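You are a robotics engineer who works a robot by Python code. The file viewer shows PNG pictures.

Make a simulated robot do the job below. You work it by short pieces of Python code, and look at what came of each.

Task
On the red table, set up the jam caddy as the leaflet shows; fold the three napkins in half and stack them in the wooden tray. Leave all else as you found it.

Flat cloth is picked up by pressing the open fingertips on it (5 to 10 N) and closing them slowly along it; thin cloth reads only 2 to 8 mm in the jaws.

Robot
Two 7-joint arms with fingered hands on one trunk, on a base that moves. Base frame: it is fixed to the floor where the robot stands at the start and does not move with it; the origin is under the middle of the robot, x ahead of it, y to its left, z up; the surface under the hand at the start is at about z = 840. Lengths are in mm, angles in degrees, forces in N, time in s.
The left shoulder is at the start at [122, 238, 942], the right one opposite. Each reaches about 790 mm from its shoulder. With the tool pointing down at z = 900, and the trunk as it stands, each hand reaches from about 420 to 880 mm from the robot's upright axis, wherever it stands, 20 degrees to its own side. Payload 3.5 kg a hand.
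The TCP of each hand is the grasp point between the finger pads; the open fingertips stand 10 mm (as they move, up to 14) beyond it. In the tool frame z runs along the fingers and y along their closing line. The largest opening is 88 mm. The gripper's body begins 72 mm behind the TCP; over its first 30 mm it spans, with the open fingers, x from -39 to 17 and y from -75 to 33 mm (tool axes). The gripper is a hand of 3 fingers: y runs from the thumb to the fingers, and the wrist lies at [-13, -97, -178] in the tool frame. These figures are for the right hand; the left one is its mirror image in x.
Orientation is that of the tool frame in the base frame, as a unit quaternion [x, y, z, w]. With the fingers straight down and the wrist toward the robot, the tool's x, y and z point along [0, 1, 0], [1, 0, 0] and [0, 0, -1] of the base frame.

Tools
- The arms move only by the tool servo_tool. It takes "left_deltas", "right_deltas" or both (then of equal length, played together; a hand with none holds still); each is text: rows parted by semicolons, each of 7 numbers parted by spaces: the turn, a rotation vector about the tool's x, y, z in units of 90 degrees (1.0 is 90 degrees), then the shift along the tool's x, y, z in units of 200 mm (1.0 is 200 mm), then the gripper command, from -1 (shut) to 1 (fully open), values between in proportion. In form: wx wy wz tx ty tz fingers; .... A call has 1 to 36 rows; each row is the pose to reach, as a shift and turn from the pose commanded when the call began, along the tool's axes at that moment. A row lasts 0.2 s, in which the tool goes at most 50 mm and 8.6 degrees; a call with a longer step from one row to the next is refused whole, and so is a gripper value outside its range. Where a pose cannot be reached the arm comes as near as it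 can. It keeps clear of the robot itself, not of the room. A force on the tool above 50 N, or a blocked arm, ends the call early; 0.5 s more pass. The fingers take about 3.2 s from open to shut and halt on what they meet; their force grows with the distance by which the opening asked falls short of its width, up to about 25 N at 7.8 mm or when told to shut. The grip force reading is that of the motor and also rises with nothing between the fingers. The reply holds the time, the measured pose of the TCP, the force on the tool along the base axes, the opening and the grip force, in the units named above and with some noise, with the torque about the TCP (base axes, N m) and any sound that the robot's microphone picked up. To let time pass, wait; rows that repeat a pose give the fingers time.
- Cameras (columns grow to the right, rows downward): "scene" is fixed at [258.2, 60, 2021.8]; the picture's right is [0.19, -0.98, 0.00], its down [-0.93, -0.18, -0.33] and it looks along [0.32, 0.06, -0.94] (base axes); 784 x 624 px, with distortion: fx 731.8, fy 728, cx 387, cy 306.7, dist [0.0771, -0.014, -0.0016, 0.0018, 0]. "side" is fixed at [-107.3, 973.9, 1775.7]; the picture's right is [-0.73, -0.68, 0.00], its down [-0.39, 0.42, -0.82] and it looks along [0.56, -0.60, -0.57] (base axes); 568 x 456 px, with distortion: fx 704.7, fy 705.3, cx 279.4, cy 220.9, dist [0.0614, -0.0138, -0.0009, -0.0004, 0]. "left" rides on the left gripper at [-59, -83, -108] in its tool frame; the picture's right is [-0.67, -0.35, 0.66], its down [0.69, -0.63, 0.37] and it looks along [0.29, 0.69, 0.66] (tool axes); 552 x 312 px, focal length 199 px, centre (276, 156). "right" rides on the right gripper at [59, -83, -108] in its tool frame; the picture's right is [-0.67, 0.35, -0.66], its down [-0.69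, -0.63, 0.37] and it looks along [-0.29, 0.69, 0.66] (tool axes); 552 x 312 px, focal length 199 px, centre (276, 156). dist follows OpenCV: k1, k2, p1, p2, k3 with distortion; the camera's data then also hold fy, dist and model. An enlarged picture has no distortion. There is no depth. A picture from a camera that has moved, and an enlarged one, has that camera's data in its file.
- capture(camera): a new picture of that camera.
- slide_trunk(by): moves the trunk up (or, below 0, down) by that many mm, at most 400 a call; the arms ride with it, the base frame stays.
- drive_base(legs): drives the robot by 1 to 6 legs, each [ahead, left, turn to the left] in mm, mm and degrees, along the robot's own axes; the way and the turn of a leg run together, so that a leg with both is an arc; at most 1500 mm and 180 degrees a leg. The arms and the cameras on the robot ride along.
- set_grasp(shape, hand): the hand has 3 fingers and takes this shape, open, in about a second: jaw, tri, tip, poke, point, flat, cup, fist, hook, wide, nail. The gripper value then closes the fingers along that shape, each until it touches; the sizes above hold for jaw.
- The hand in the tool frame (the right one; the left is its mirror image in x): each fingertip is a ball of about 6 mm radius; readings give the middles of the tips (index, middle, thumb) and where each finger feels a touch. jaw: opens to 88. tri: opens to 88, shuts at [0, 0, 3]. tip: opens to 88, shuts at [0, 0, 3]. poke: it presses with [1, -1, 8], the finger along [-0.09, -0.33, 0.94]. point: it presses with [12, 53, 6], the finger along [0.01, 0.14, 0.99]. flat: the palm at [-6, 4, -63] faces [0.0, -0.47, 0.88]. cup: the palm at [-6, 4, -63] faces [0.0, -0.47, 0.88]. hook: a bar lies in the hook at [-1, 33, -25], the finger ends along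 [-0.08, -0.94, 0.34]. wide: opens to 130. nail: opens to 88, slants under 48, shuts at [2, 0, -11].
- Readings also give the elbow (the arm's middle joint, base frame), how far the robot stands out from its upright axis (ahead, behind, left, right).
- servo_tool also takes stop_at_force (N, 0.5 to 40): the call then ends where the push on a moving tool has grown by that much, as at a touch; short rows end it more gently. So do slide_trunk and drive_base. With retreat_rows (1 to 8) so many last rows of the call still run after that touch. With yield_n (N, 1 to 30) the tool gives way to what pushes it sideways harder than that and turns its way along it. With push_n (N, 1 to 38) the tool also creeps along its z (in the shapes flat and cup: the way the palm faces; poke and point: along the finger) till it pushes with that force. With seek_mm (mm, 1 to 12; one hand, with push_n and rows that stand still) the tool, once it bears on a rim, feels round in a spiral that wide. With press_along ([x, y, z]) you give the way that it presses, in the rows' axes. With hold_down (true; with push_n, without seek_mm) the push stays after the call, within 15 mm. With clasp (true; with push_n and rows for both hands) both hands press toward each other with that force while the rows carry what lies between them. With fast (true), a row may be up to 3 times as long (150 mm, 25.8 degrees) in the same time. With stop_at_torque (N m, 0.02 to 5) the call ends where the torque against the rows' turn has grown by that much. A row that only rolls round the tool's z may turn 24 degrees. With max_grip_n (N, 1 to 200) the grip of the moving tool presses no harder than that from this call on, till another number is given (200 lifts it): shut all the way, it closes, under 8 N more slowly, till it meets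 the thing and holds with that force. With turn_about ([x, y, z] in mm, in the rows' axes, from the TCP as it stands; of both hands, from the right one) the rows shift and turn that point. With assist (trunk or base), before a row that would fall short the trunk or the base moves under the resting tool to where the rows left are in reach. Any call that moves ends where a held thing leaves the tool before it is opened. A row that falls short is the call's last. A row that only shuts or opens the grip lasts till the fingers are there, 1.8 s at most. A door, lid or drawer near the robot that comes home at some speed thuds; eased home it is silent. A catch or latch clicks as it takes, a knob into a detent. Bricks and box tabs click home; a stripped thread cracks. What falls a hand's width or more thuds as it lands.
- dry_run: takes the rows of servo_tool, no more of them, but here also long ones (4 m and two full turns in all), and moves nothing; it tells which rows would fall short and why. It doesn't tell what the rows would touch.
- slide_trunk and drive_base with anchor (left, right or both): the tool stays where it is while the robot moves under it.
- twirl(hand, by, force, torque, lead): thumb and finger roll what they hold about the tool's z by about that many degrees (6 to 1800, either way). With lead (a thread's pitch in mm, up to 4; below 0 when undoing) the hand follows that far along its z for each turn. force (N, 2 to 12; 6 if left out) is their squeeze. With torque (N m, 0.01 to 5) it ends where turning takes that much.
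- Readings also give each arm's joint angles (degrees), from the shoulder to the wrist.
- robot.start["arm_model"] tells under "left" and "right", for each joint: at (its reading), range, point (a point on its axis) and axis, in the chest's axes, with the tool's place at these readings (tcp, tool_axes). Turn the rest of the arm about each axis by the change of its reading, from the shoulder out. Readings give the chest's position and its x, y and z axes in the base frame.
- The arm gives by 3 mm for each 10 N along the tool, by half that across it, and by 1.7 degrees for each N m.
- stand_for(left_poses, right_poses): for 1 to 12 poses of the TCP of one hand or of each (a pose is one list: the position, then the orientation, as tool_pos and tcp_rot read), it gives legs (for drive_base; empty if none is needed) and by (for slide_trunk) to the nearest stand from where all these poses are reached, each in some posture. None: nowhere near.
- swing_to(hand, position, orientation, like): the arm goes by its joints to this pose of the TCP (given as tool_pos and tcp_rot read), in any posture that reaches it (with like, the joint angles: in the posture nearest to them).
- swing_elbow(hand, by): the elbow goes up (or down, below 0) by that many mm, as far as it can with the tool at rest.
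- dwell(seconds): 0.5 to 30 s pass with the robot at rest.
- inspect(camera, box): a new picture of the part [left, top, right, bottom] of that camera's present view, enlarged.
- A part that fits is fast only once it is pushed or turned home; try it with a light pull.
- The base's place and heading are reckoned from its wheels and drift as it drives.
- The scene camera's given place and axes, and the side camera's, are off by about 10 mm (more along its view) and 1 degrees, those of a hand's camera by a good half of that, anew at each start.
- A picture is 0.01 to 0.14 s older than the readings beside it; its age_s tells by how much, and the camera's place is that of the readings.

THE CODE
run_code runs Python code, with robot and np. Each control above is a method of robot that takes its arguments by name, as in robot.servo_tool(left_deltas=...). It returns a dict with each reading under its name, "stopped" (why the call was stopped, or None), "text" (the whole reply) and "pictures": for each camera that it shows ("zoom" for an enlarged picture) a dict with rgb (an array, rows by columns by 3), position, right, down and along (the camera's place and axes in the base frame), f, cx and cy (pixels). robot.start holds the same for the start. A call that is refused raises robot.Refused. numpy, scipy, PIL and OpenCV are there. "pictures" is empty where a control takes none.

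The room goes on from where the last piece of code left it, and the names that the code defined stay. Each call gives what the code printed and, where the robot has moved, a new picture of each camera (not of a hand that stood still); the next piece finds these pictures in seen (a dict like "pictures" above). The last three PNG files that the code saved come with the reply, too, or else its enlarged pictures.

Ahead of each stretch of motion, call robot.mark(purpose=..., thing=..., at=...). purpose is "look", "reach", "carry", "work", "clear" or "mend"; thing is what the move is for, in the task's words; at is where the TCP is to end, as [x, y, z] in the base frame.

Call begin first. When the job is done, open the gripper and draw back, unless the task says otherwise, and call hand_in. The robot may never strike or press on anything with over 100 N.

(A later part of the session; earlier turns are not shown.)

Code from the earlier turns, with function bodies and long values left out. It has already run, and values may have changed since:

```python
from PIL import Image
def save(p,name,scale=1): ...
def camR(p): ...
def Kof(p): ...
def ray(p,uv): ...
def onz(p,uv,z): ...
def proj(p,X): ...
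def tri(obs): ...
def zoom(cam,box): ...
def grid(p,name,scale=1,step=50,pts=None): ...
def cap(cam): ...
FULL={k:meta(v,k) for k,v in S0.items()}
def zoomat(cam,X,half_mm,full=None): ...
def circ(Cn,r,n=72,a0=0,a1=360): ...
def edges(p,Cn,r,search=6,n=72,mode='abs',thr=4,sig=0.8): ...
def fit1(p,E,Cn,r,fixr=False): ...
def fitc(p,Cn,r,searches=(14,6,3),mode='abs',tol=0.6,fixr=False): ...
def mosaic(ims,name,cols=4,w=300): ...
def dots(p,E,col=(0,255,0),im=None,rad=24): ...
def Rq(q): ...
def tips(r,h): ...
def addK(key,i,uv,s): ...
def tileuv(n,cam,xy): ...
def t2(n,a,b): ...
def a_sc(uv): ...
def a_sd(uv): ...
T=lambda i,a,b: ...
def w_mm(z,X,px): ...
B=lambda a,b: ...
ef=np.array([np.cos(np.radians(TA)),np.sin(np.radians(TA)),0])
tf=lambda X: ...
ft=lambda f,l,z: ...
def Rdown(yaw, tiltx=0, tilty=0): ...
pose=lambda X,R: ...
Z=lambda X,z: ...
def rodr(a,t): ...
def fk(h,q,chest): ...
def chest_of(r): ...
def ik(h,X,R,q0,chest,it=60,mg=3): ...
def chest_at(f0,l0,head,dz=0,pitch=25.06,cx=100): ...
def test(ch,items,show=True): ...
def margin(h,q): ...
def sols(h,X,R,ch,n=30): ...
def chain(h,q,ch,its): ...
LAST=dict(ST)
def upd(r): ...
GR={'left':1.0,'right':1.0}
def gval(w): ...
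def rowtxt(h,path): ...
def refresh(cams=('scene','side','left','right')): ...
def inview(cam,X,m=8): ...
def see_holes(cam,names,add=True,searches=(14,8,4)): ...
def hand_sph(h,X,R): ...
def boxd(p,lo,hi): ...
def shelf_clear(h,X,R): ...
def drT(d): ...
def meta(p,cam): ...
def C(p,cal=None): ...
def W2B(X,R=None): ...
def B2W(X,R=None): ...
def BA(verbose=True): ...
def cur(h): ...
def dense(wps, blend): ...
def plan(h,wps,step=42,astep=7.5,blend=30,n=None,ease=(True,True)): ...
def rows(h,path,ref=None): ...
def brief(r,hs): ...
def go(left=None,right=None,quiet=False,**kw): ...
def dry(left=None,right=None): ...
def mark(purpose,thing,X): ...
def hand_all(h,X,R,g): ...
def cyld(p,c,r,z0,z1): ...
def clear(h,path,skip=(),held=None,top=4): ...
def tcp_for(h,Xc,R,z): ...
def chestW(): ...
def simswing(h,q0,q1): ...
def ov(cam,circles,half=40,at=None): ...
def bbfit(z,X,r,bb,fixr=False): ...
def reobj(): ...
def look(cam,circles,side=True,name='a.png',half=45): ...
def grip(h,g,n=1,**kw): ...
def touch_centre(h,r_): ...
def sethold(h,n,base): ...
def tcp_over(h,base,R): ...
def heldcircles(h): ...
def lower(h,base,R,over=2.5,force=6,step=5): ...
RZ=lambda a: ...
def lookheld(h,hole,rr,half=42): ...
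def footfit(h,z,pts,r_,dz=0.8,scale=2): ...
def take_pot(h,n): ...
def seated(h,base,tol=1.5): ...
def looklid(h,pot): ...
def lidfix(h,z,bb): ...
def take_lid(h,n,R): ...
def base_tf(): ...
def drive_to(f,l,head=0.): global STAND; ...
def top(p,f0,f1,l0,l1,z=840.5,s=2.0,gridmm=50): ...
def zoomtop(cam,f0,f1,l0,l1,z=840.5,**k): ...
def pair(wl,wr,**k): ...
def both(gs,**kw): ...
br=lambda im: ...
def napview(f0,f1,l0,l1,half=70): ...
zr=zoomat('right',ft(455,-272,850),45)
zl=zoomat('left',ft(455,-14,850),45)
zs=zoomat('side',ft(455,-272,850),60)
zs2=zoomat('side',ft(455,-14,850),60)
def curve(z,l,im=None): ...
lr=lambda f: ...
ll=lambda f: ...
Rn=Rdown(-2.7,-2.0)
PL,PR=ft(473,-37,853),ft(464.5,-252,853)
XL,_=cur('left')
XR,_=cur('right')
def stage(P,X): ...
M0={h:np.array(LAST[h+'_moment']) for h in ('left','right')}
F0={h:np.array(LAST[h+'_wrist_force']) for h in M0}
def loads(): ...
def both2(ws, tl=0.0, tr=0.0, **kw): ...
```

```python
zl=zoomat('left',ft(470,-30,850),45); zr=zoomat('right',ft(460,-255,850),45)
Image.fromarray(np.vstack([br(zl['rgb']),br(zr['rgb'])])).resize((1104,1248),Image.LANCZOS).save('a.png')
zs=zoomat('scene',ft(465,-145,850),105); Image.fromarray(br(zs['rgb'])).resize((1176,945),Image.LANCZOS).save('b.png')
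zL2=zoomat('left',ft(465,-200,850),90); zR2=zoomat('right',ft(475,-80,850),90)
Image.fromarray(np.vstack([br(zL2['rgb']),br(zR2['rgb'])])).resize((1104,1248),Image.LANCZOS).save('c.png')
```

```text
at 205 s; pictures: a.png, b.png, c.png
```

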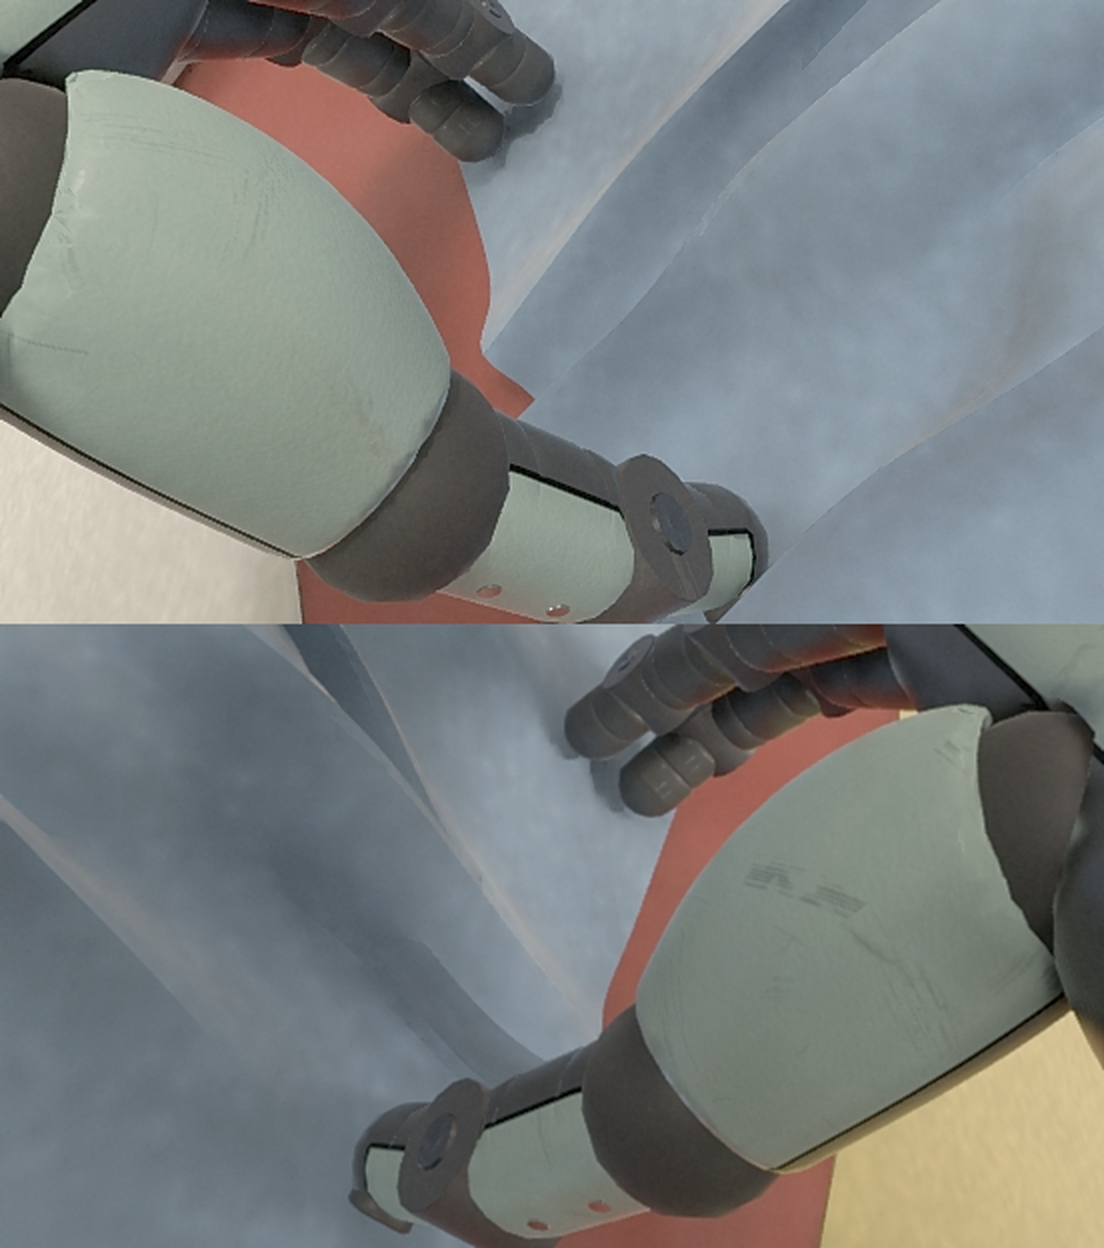

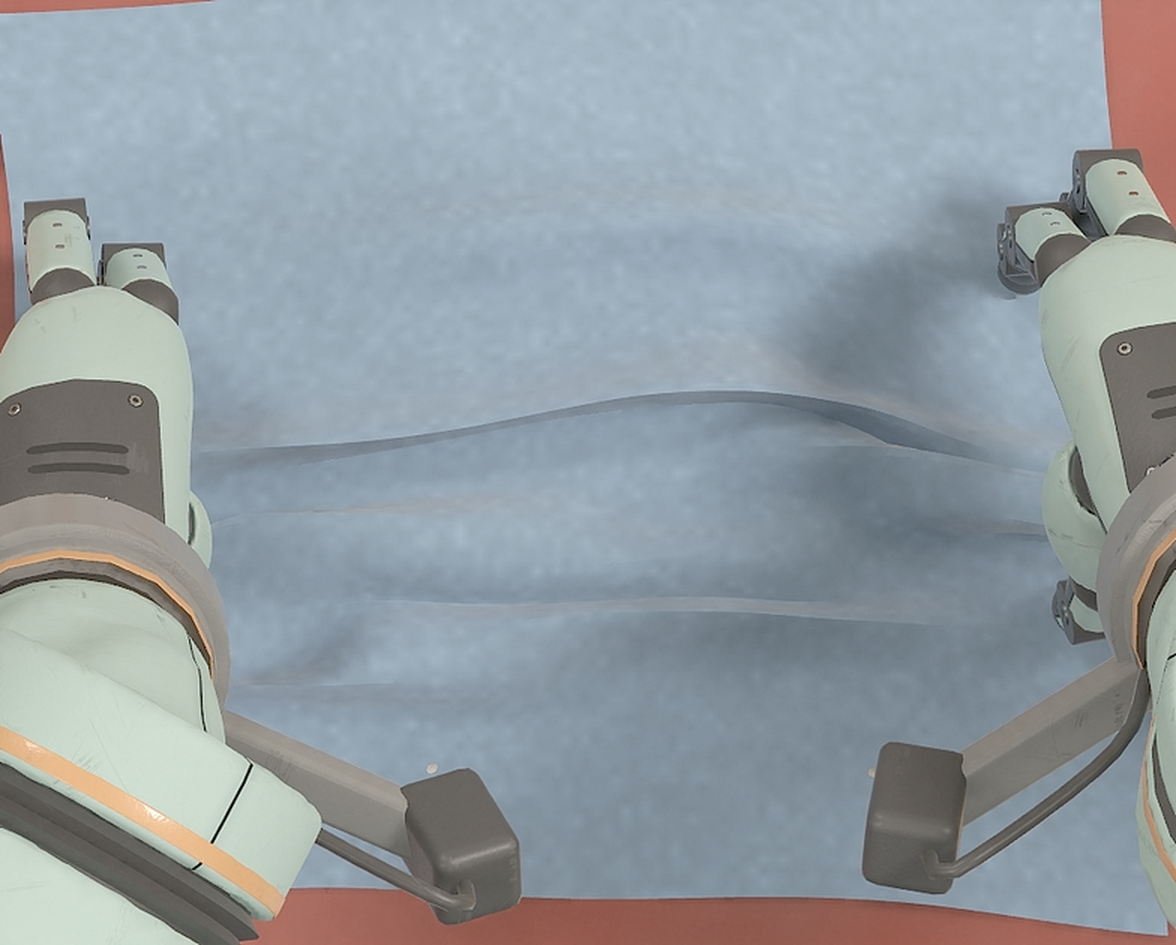

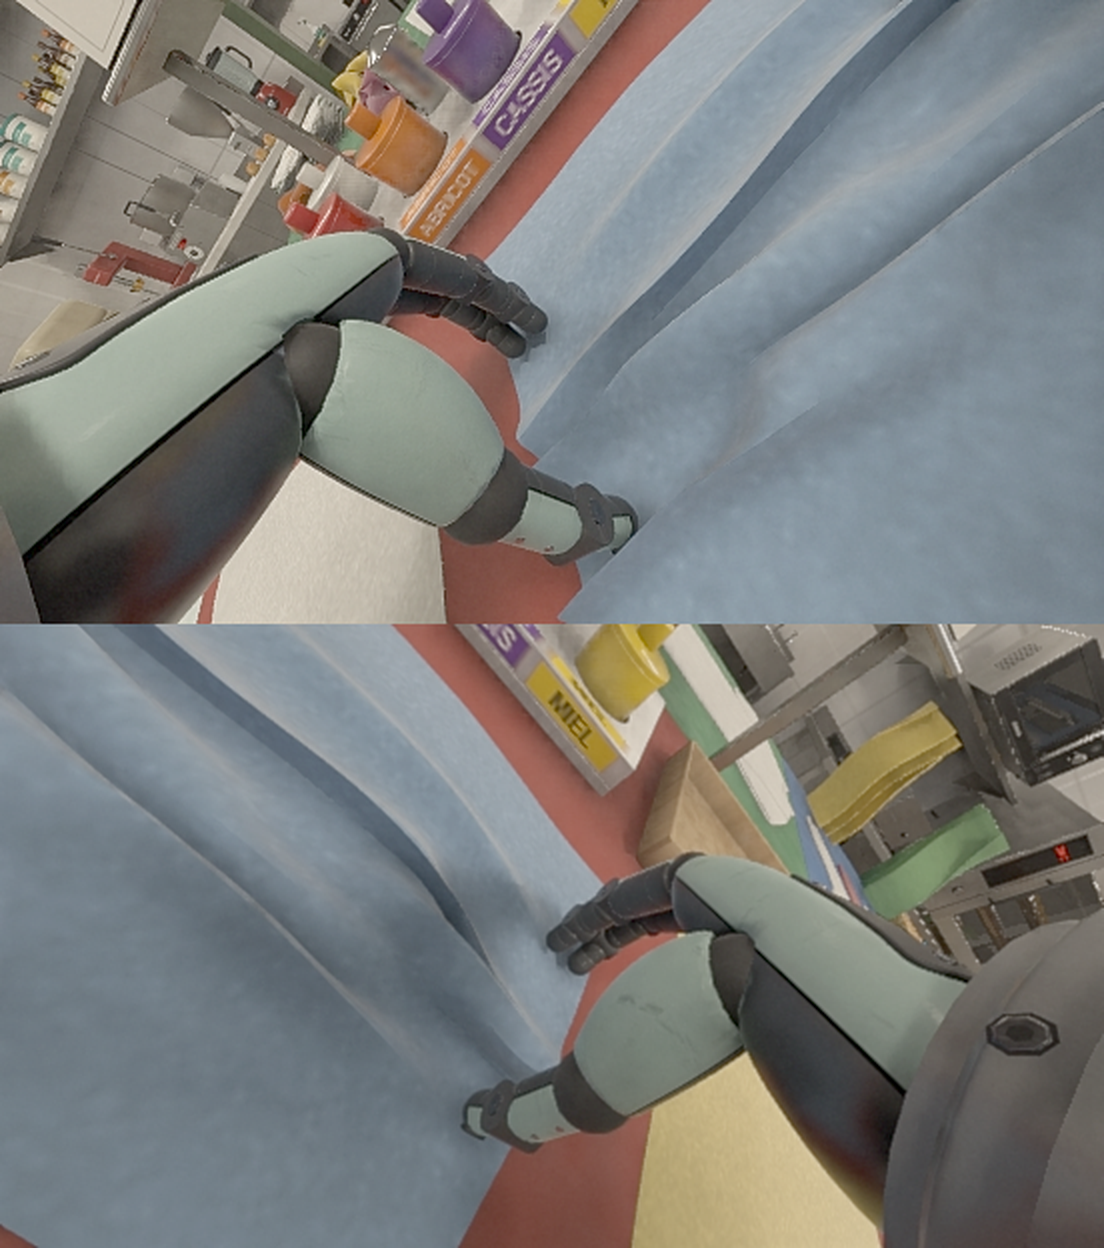

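```python
def drag_path(h,d,tilt=14,yaw=-2.7):
    X,R=cur(h); tp=np.array([0,38,3.4]); T0=X+R@tp; T0[2]=846.3
    out=[]
    for t in (5,10,tilt,tilt):
        Rt=Rdown(yaw,t); out.append((T0-Rt@tp,Rt,gval(64)))
    for a in (0.08,0.22,0.38,0.54,0.70,0.85,0.95,1.0):
        out.append((T0+ef*d*a-Rt@tp,Rt,gval(64)))
    return out
pl,pr=drag_path('left',47),drag_path('right',46)
mark('mend','blue napkin',pl[-1][0])
if dry(pl,pr):
    X,R=cur('left'); go(pl,pr,push_n=5,press_along=(R.T@np.array([0,0,-1.])).tolist())
    print(LAST['left_fingertips'],LAST['right_fingertips']); napview(310,660,-320,70)
```

```text
dry 12 every row is in reach
left t 207.7 tf [521.1 -38.6 858.5] F [-6.2, -1.9, 9.1] w 63.0 gf 0.0 q [89, 55, -69, 113, 96, -100, 106] elb [377.0, 247.0, 1059.0]
right t 207.7 tf [ 508.6 -251.3  858.2] F [-7.5, -2.6, 11.3] w 63.4 gf 0.1 q [115, 58, -102, 117, -128, 76, -110] elb [369.0, -512.0, 1165.0]
  >> left joints allow a turn about the tool's z of: [130.0, -90.0] | right joints allow a turn about the tool's z of: [300.0, -40.0]
   err left [-1.7 -2.3 -0.3] 0.74
   err right [-2.  -0.2 -0.6] 0.82
[[-5.4, 41.0, 2.4], [8.7, 38.1, 3.1], [-0.7, -39.2, 1.5]] [[5.8, 39.7, 2.8], [-8.9, 38.2, 3.4], [0.3, -38.8, 1.2]]
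at 208 s; pictures: scene, right, left, side, a.png, b.png
```

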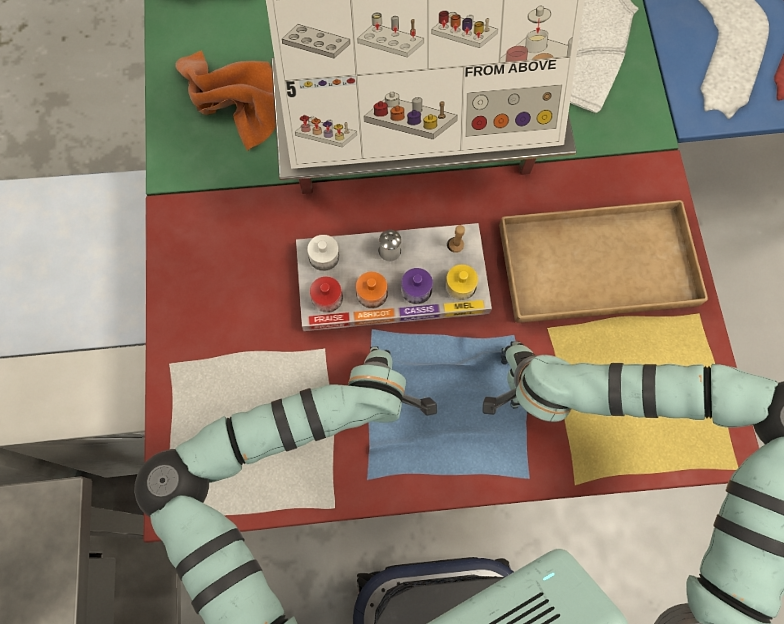

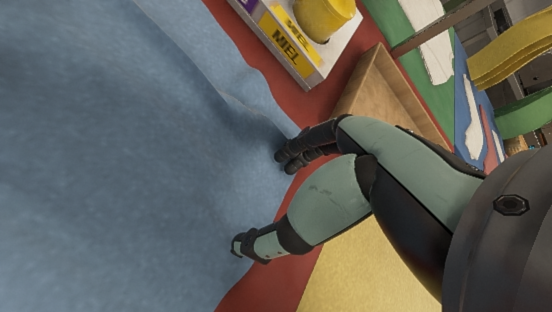

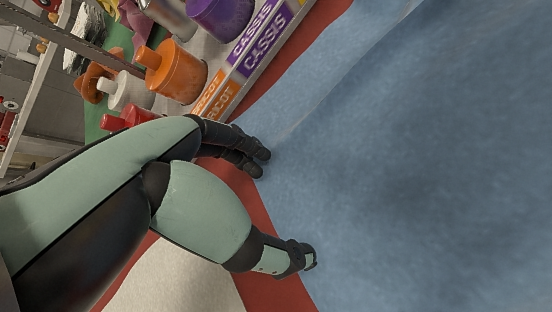

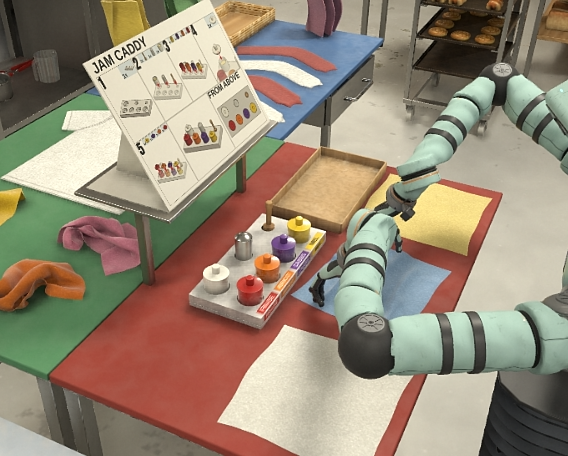

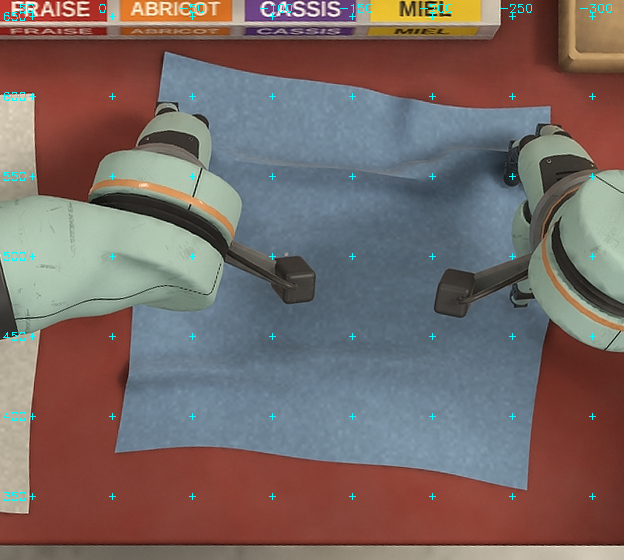

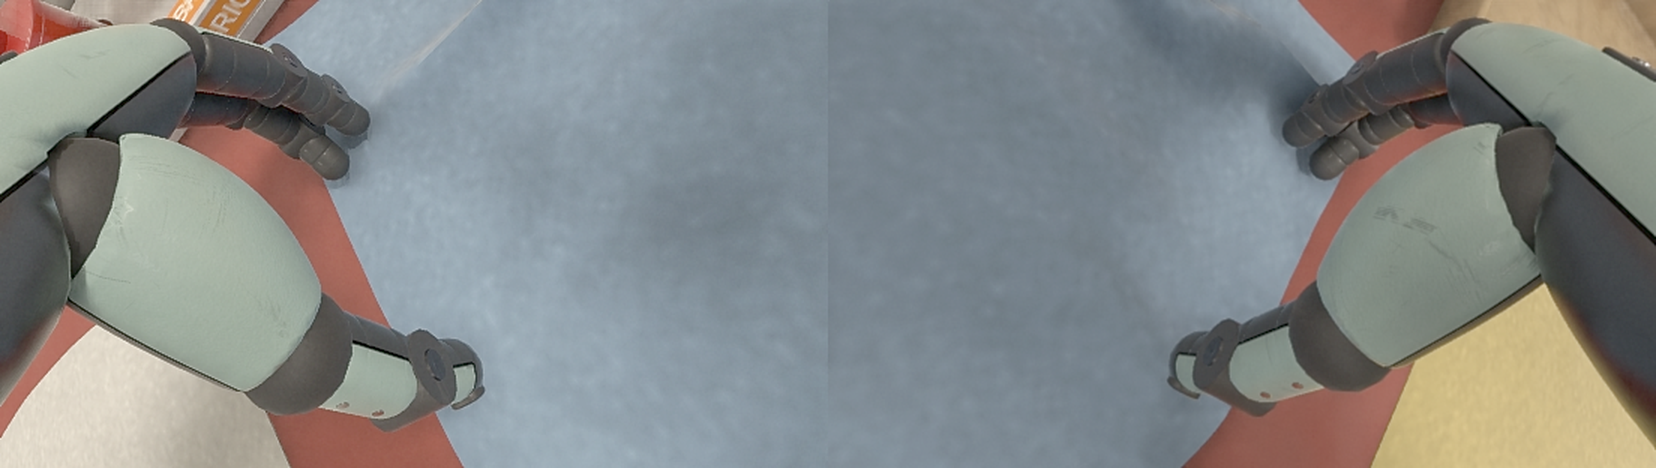

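```python
Rn=Rdown(-4,-1.2); OP=36
PL,PR=ft(497,-39,853),ft(483,-252,853)
mark('reach','blue napkin',PL)
XL,RL=cur('left');XR,RR=cur('right')
pl,pr=pair([(XL+[0,0,16],RL,gval(64)),(Z(PL,870),Rn,gval(OP)),(PL,Rn)],[(XR+[0,0,16],RR,gval(64)),(Z(PR,870),Rn,gval(OP)),(PR,Rn)],blend=8,step=12,astep=5)
go(pl,pr)
def baseline():
    global M0,F0
    M0={h:np.array(LAST[h+'_moment']) for h in ('left','right')}; F0={h:np.array(LAST[h+'_wrist_force']) for h in M0}; print(M0,LAST['left_fingertips'],LAST['right_fingertips'])
baseline()
mark('work','blue napkin',Z(PL,849))
r=both([gval(OP)]*6,push_n=9); loads()
napview(310,660,-320,70,half=50)
```

```text
left t 209.9 tf [499.2 -37.5 850.3] F [1.3, 1.2, 6.8] w 33.8 gf 0.0 q [85, 58, -71, 128, 77, -101, 118] elb [364.0, 267.0, 1047.0]
right t 209.9 tf [ 484.7 -252.2  850. ] F [1.9, 0.5, 4.3] w 33.8 gf 0.0 q [116, 58, -107, 132, -154, 85, -90] elb [369.0, -511.0, 1168.0]
  >> left joints allow a turn about the tool's z of: [160.0, -40.0] | right joints allow a turn about the tool's z of: [310.0, -60.0]
   err left [ 1.7  2.1 -2.7] 1.05
   err right [ 1.6  0.3 -3. ] 0.89
{'left': array([-0.1,  0.3,  0.2]), 'right': array([-0.1,  0.2,  0. ])} [[-4.9, 22.7, 2.4], [9.1, 24.8, 2.5], [-0.6, -23.3, 2.6]] [[4.5, 24.2, 3.5], [-9.7, 22.5, 2.3], [0.1, -22.5, 3.3]]
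left t 211.7 tf [499.8 -37.9 850.5] F [3.1, 2.9, 9.2] w 34.6 gf 0.0 q [85, 58, -71, 128, 77, -102, 118] elb [364.0, 266.0, 1046.0]
right t 211.7 tf [ 485.1 -251.7  849.9] F [1.9, 1.3, 11.2] w 35.3 gf 0.2 q [116, 58, -106, 131, -153, 84, -90] elb [369.0, -511.0, 1168.0]
  >> left_mean force: [2.76, 2.42, 8.77] | right_mean force: [1.44, 0.97, 9.1] | left joints allow a turn about the tool's z of: [160.0, -40.0] | right joints allow a turn about the tool's z of: [310.0, -60.0]
  tips [[-4.8, 23.4, 2.9], [9.6, 24.6, 3.4], [0.0, -23.9, 3.7]] [[4.9, 24.0, 2.7], [-9.5, 24.1, 2.1], [0.3, -24.1, 2.8]]
left dF [2.2 1.1 2.4] dM [-0.15, 0.07, -0.05] centre of push ahead of TCP -27.6
right dF [0.2 0.8 6.9] dM [-0.18, -0.01, -0.09] centre of push ahead of TCP 1.1
at 212 s; pictures: scene, right, left, side, a.png, b.png
```

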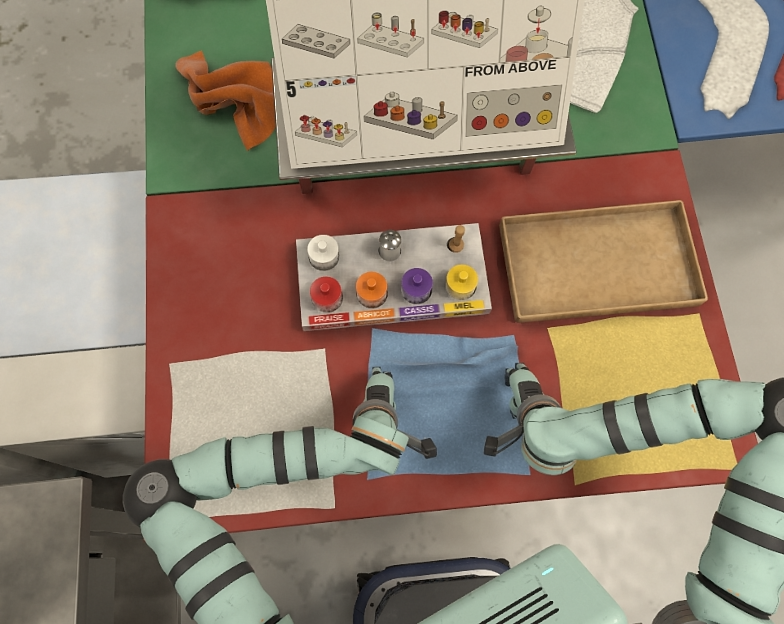

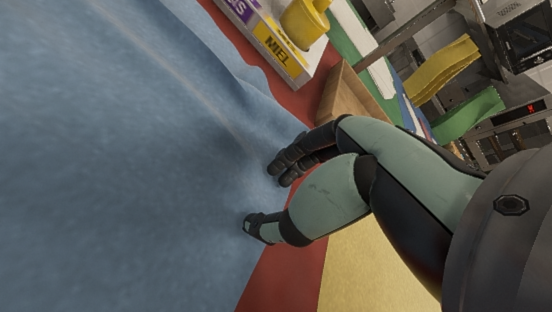

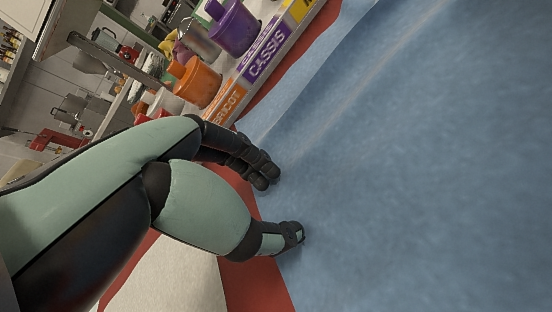

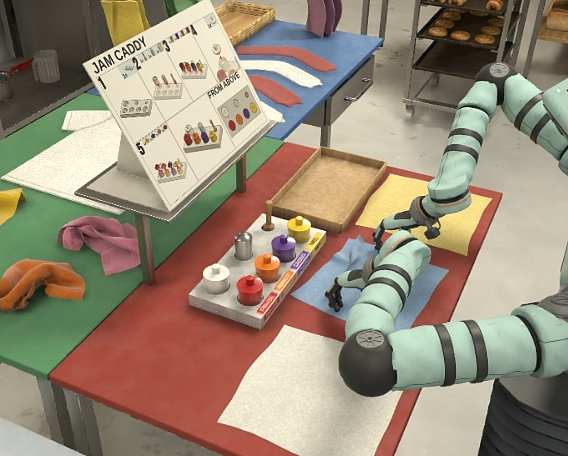

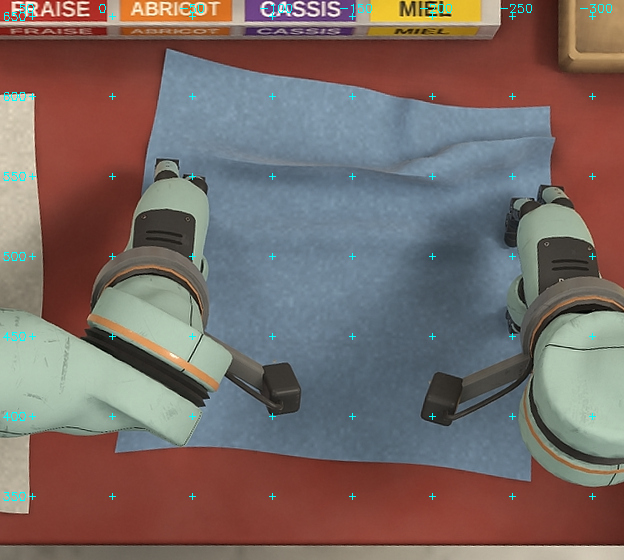

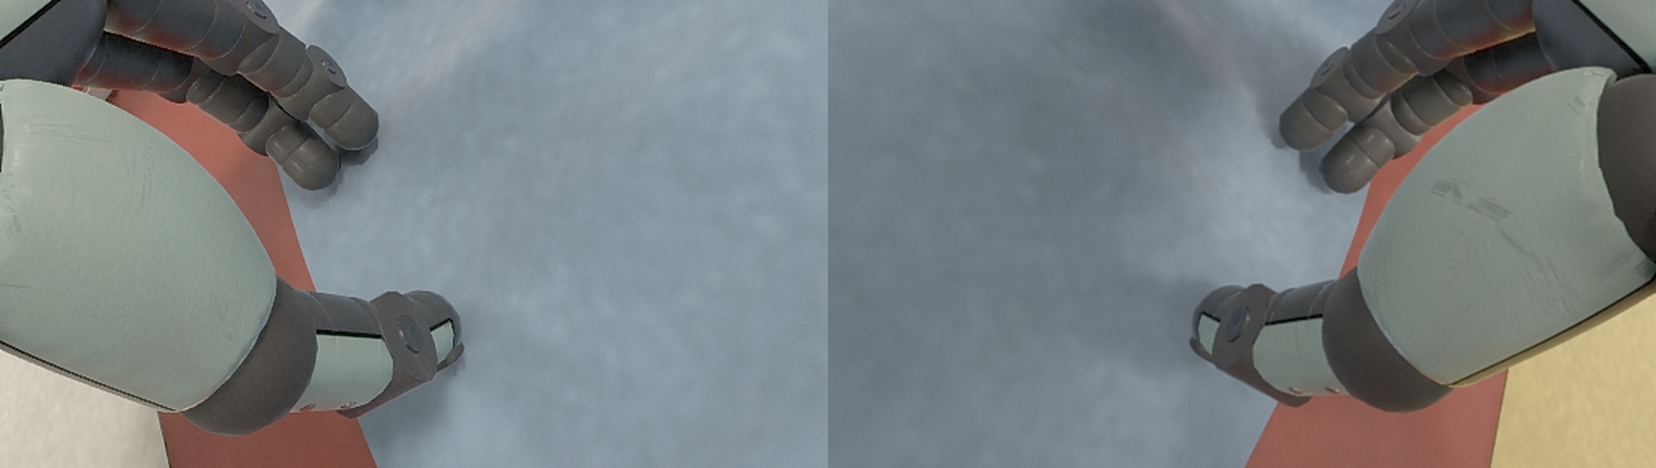

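```python
def tiltinfo():
    for h in ('left','right'):
        X,R=cur(h); Tt=X+np.array(LAST[h+'_fingertips'])@R.T
        print(h,'tilt',round(float(np.degrees(np.arcsin(-R[2,1]))),2),'roll',round(float(np.degrees(np.arcsin(R[2,0]))),2),'tip z',Tt[:,2],'F',tf(np.array(LAST[h+'_wrist_force'])),'M',np.round(tf(np.array(LAST[h+'_moment'])),2).tolist())
tiltinfo()
def press(tl,tr,w,n=4,f=9):
    mk=lambda t:'; '.join('%.5f 0 0 0 0 0 %.3f'%(t/90,gval(w)) for _ in range(n))
    r=upd(robot.servo_tool(left_deltas=mk(tl),right_deltas=mk(tr),push_n=f)); print(r['clock'],r['stopped']); tiltinfo()
press(1.4,1.2,OP)
```

```text
left tilt -0.23 roll -0.11 tip z [847.7 847.2 846.7] F [3.8 1.9 9.2] M [-0.12, 0.33, 0.12]
right tilt -0.36 roll 0.29 tip z [847.4 847.9 847. ] F [ 2.2  0.7 11.2] M [-0.25, 0.19, -0.07]
212.9 None
left tilt 0.57 roll -0.02 tip z [846.7 847.7 848.2] F [-0.7  2.8  6.8] M [-0.13, 0.01, 0.07]
right tilt 0.46 roll 0.22 tip z [846.6 847.9 848.4] F [4.3 1.2 5.7] M [-0.23, -0.02, -0.07]
at 213 s; pictures: scene, right, left, side
```

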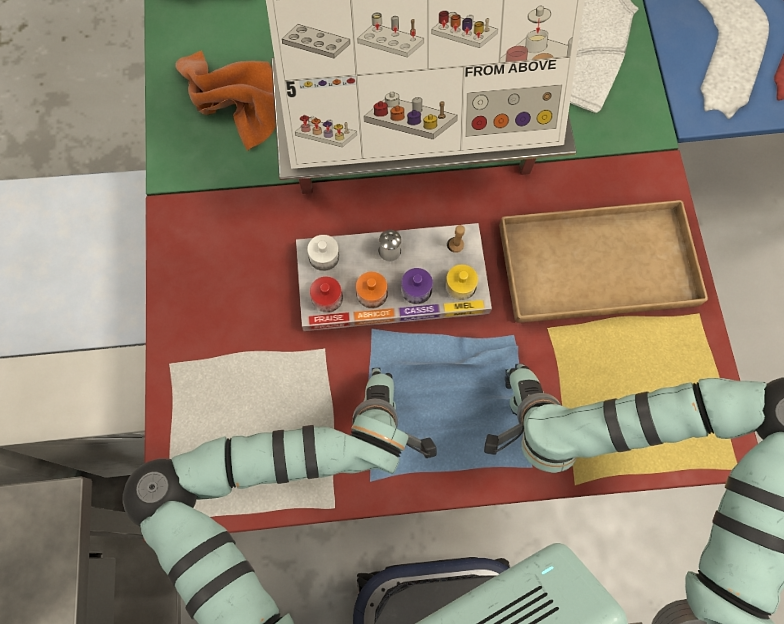

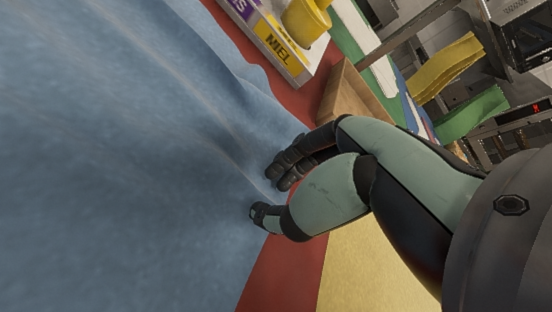

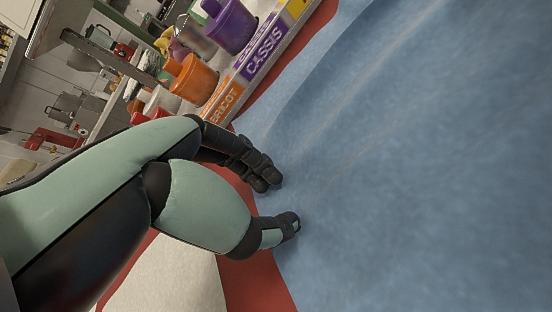

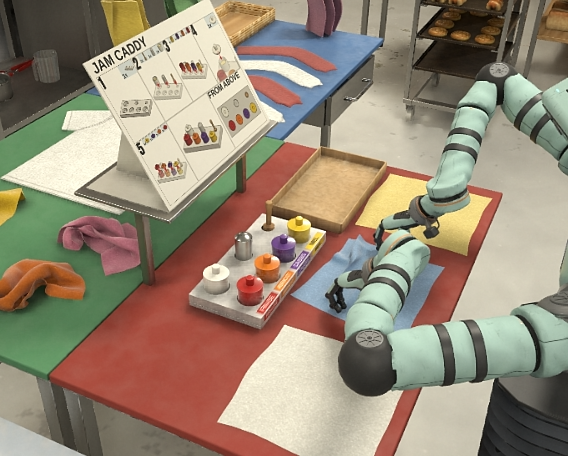

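```python
print(LAST['left_fingertips'],LAST['right_fingertips'],LAST['left_gripper_width'],LAST['right_gripper_width'],LAST['left_gripper_force'],LAST['right_gripper_force'])
r=both([-1,-1],push_n=9); tiltinfo()
napview(310,660,-320,70,half=35)
```

```text
[[-5.0, 16.0, 2.2], [9.1, 21.5, 1.2], [-1.2, -15.0, 1.1]] [[4.6, 19.3, 2.7], [-9.1, 17.9, 1.3], [1.1, -14.0, 1.1]] 28.1 27.0 0.1 2.7
left t 216.0 tf [499.1 -37.9 849.9] F [2.0, 3.2, 5.7] w 0.0 gf 0.0 q [85, 58, -70, 127, 79, -101, 118] elb [365.0, 265.0, 1047.0]
right t 216.0 tf [ 484.6 -251.4  850. ] F [-0.3, 2.4, 3.5] w 2.5 gf 24.9 q [116, 58, -106, 131, -152, 84, -91] elb [369.0, -511.0, 1168.0]
STOPPED stopped in row 2 (left hand): the held thing left the tool; the commanded pose is now the measured one
  >> left_mean force: [-0.09, 0.32, 3.46] | right_mean force: [-0.38, 1.03, 13.17] | left joints allow a turn about the tool's z of: [150.0, -40.0] | right joints allow a turn about the tool's z of: [310.0, -60.0] | stopped in row 2 (left hand): the held thing left the tool; the commanded pose is now the measured one
  tips [[-4.7, 8.6, 2.7], [8.6, 4.0, 3.6], [0.5, -1.0, 2.0]] [[6.5, 5.0, 2.9], [-8.8, 3.8, 1.9], [1.4, -1.3, -1.6]]
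left tilt 0.82 roll -0.07 tip z [847.1 846.2 847.9] F [2.9 2.5 5.7] M [-0.3, 0.15, -0.32]
right tilt 0.7 roll 0.32 tip z [847.1 848.  851.6] F [0.4 2.4 3.5] M [-0.14, -0.08, 0.13]
at 216 s; pictures: scene, right, left, side, a.png, b.png
```

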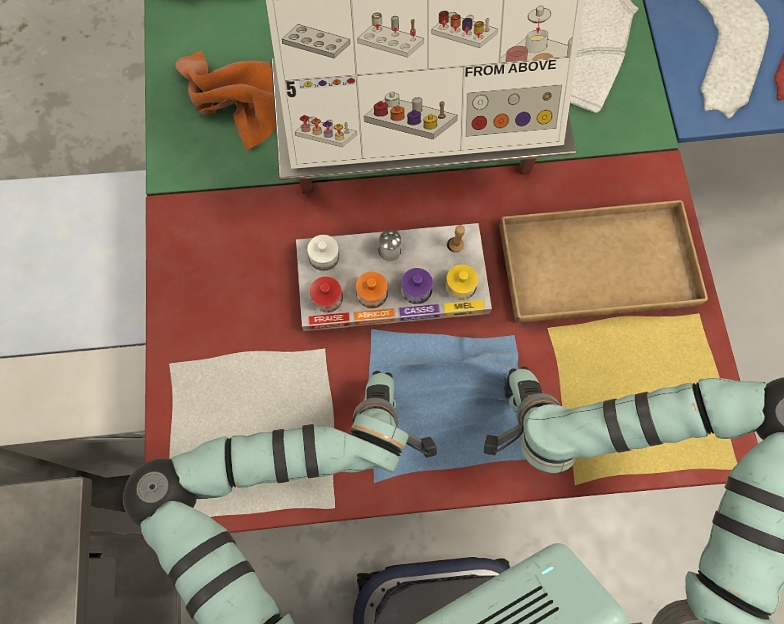

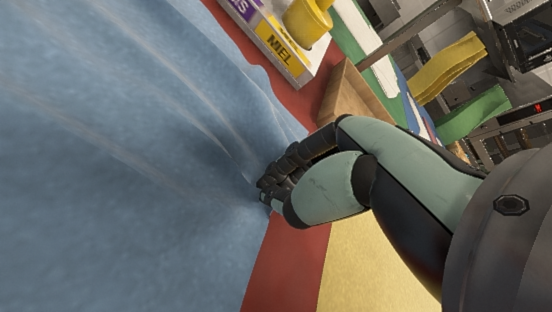

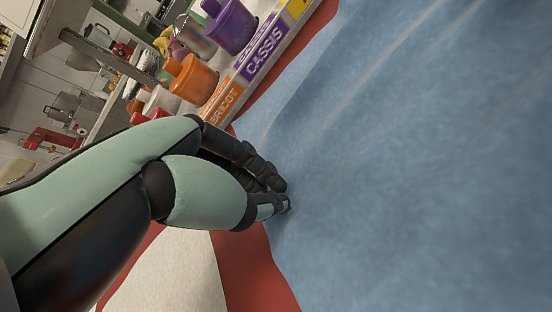

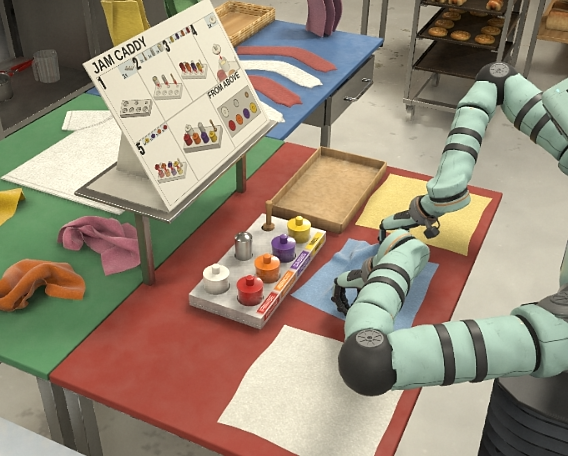

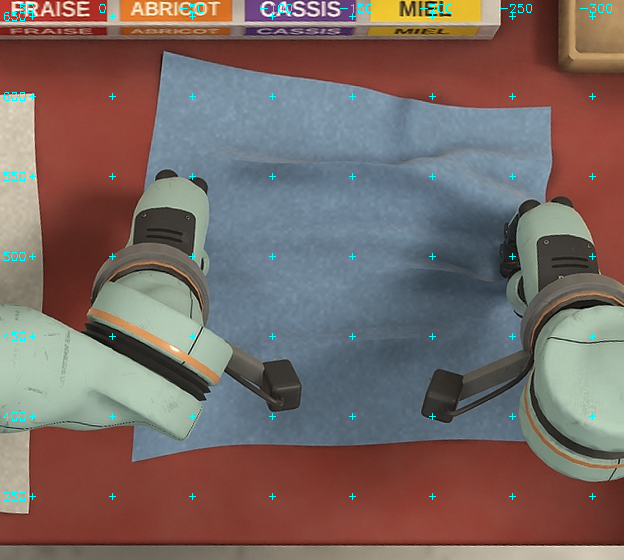

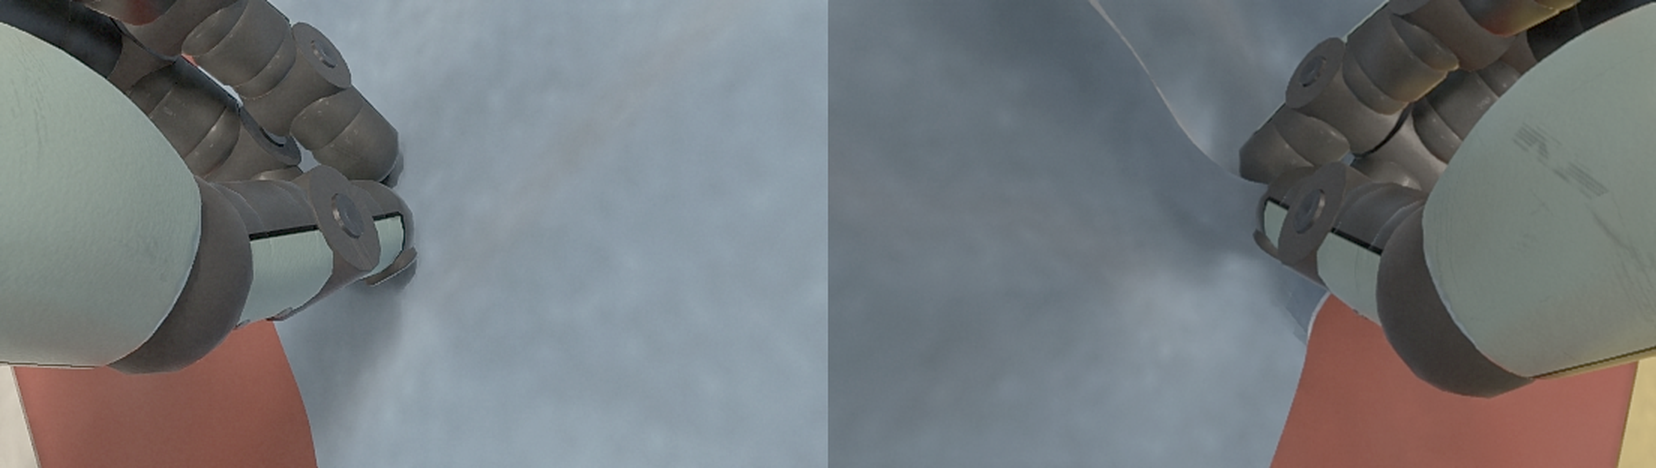

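```python
import inspect as _i
napview(330,680,-330,40,70)
print(LAST['left_fingertips'],LAST['right_fingertips']); tiltinfo()
```

```text
[[-4.7, 8.6, 2.7], [8.6, 4.0, 3.6], [0.5, -1.0, 2.0]] [[6.5, 5.0, 2.9], [-8.8, 3.8, 1.9], [1.4, -1.3, -1.6]]
left tilt 0.82 roll -0.07 tip z [847.1 846.2 847.9] F [2.9 2.5 5.7] M [-0.3, 0.15, -0.32]
right tilt 0.7 roll 0.32 tip z [847.1 848.  851.6] F [0.4 2.4 3.5] M [-0.14, -0.08, 0.13]
at 216 s; pictures: a.png, b.png
```

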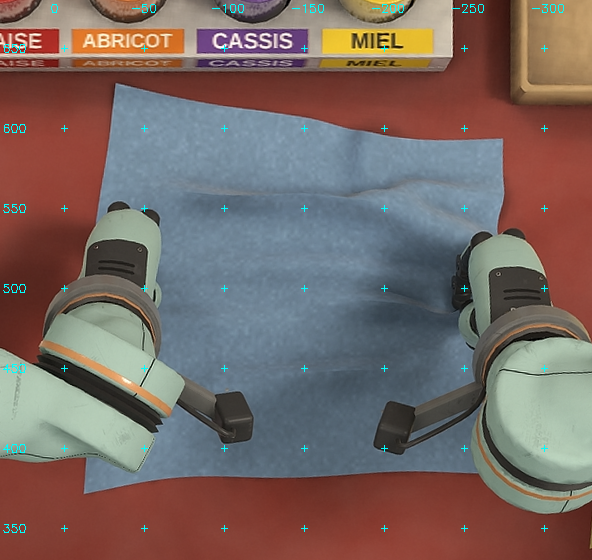

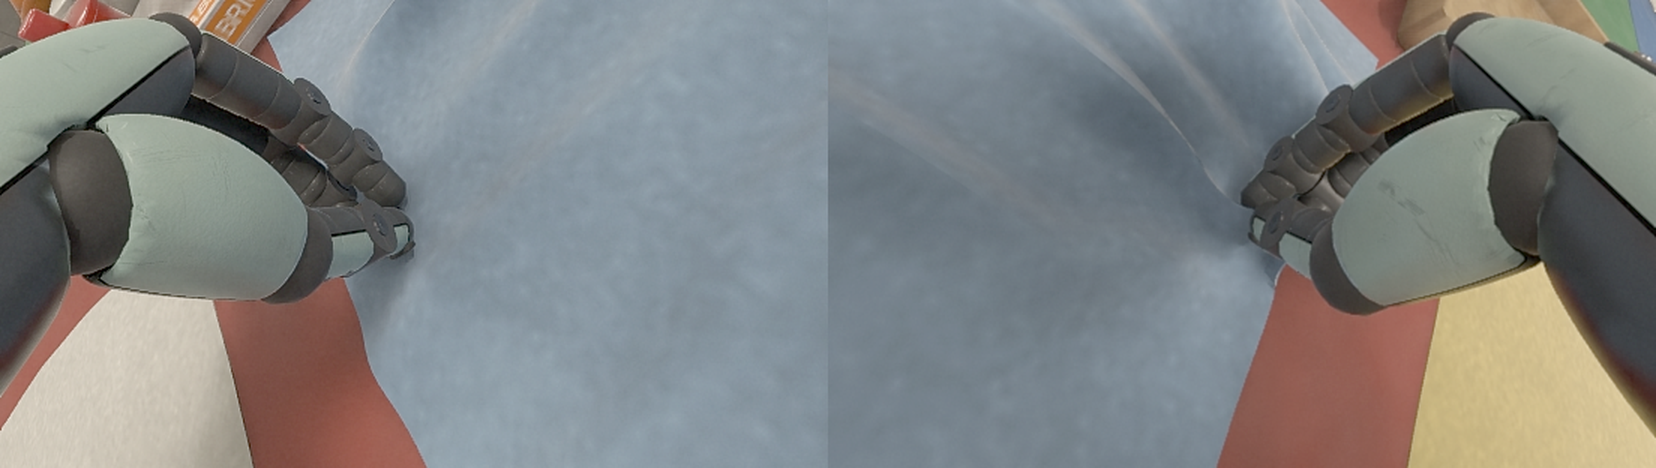

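```python
X,R=cur('left'); P=ft(498,-42,851.0); Rl=Rdown(-4,0.5)
mark('mend','blue napkin',P)
r=go(left=[(Z(X,857),Rl,gval(10)),(Z(P,858),Rl,gval(46)),(Z(P,858),Rl,gval(46))])
print(LAST['left_fingertips']); baseline()
X,R=cur('left'); print(np.round(X+np.array(LAST['left_fingertips'])@R.T,1))
```

```text
left t 217.1 tf [497.9 -42.3 856.8] F [0.3, 1.9, -0.8] w 41.0 gf 0.1 q [86, 57, -70, 128, 80, -103, 119] elb [368.0, 261.0, 1052.0]
  >> left joints allow a turn about the tool's z of: [150.0, -40.0]
   err left [-0.1 -0.3 -1.2] 0.21
[[-5.2, 28.1, 3.3], [9.1, 28.5, 3.1], [0.2, -28.9, 2.0]]
{'left': array([-0.1, -0. , -0.1]), 'right': array([ 0. , -0.1,  0.1])} [[-5.2, 28.1, 3.3], [9.1, 28.5, 3.1], [0.2, -28.9, 2.0]] [[7.1, 4.4, 2.4], [-7.2, 3.9, 3.3], [0.9, -0.1, -0.8]]
[[516.8 107.3 853.2]
 [513.9 121.3 853.4]
 [460.1  99.5 855.1]]
at 217 s; pictures: scene, left, side
```

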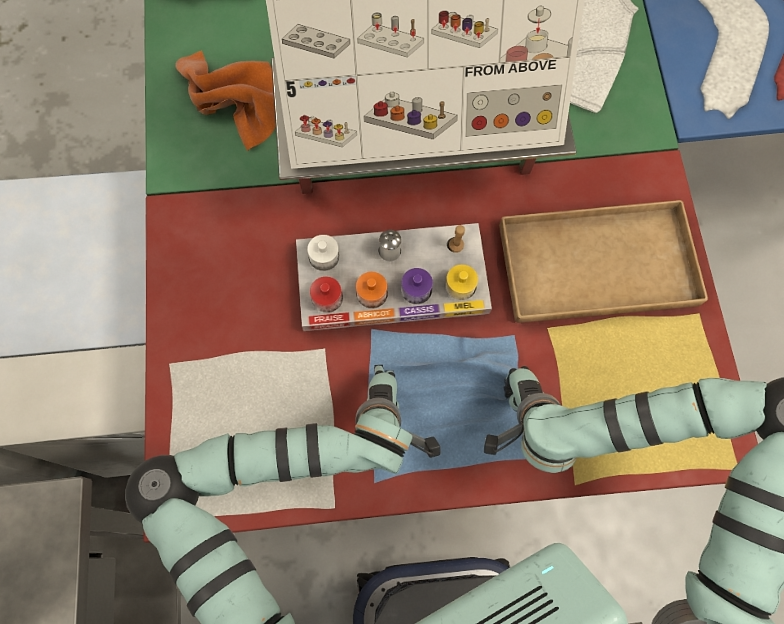

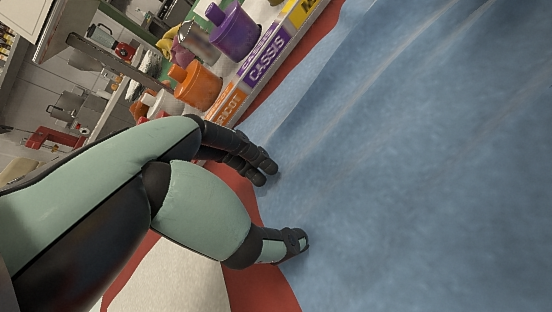

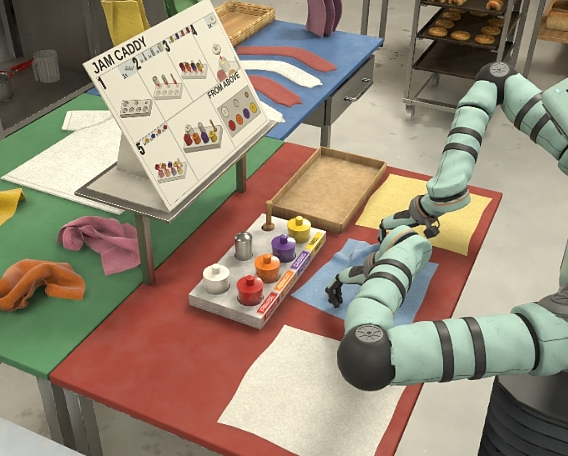

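```python
Rl=Rdown(-4,0.0)
r=go(left=[(Z(P,853),Rl,gval(46)),(Z(P,850.5),Rl,gval(46))]+[(Z(P,850.0),Rl,gval(46))]*4,push_n=10)
tiltinfo(); loads(); print(LAST['left_fingertips'])
```

```text
left t 219.0 tf [498.2 -41.7 850.4] F [0.7, 3.6, 9.9] w 47.5 gf 0.0 q [85, 57, -71, 128, 78, -102, 119] elb [367.0, 262.0, 1046.0]
  >> left_mean force: [0.49, 3.55, 11.36] | right_mean force: [1.53, -1.42, 6.24] | left joints allow a turn about the tool's z of: [160.0, -40.0]
   err left [0.1 0.3 0.4] 0.26
left tilt -0.23 roll -0.11 tip z [847.  847.7 848. ] F [1.7 3.2 9.9] M [-0.16, 0.2, -0.07]
right tilt 0.63 roll 0.23 tip z [847.5 848.1 851.1] F [ 1.2 -1.8  5.7] M [0.12, -0.12, 0.25]
left dF [ 0.9  1.5 10.7] dM [-0.05, 0.2, 0.08] centre of push ahead of TCP -19.1
right dF [-1.5 -0.7  0.2] dM [0.13, -0.04, 0.1] centre of push ahead of TCP 82.3
[[-4.9, 28.9, 3.5], [8.6, 28.9, 2.8], [0.2, -29.6, 2.3]]
at 219 s; pictures: scene, left, side
```

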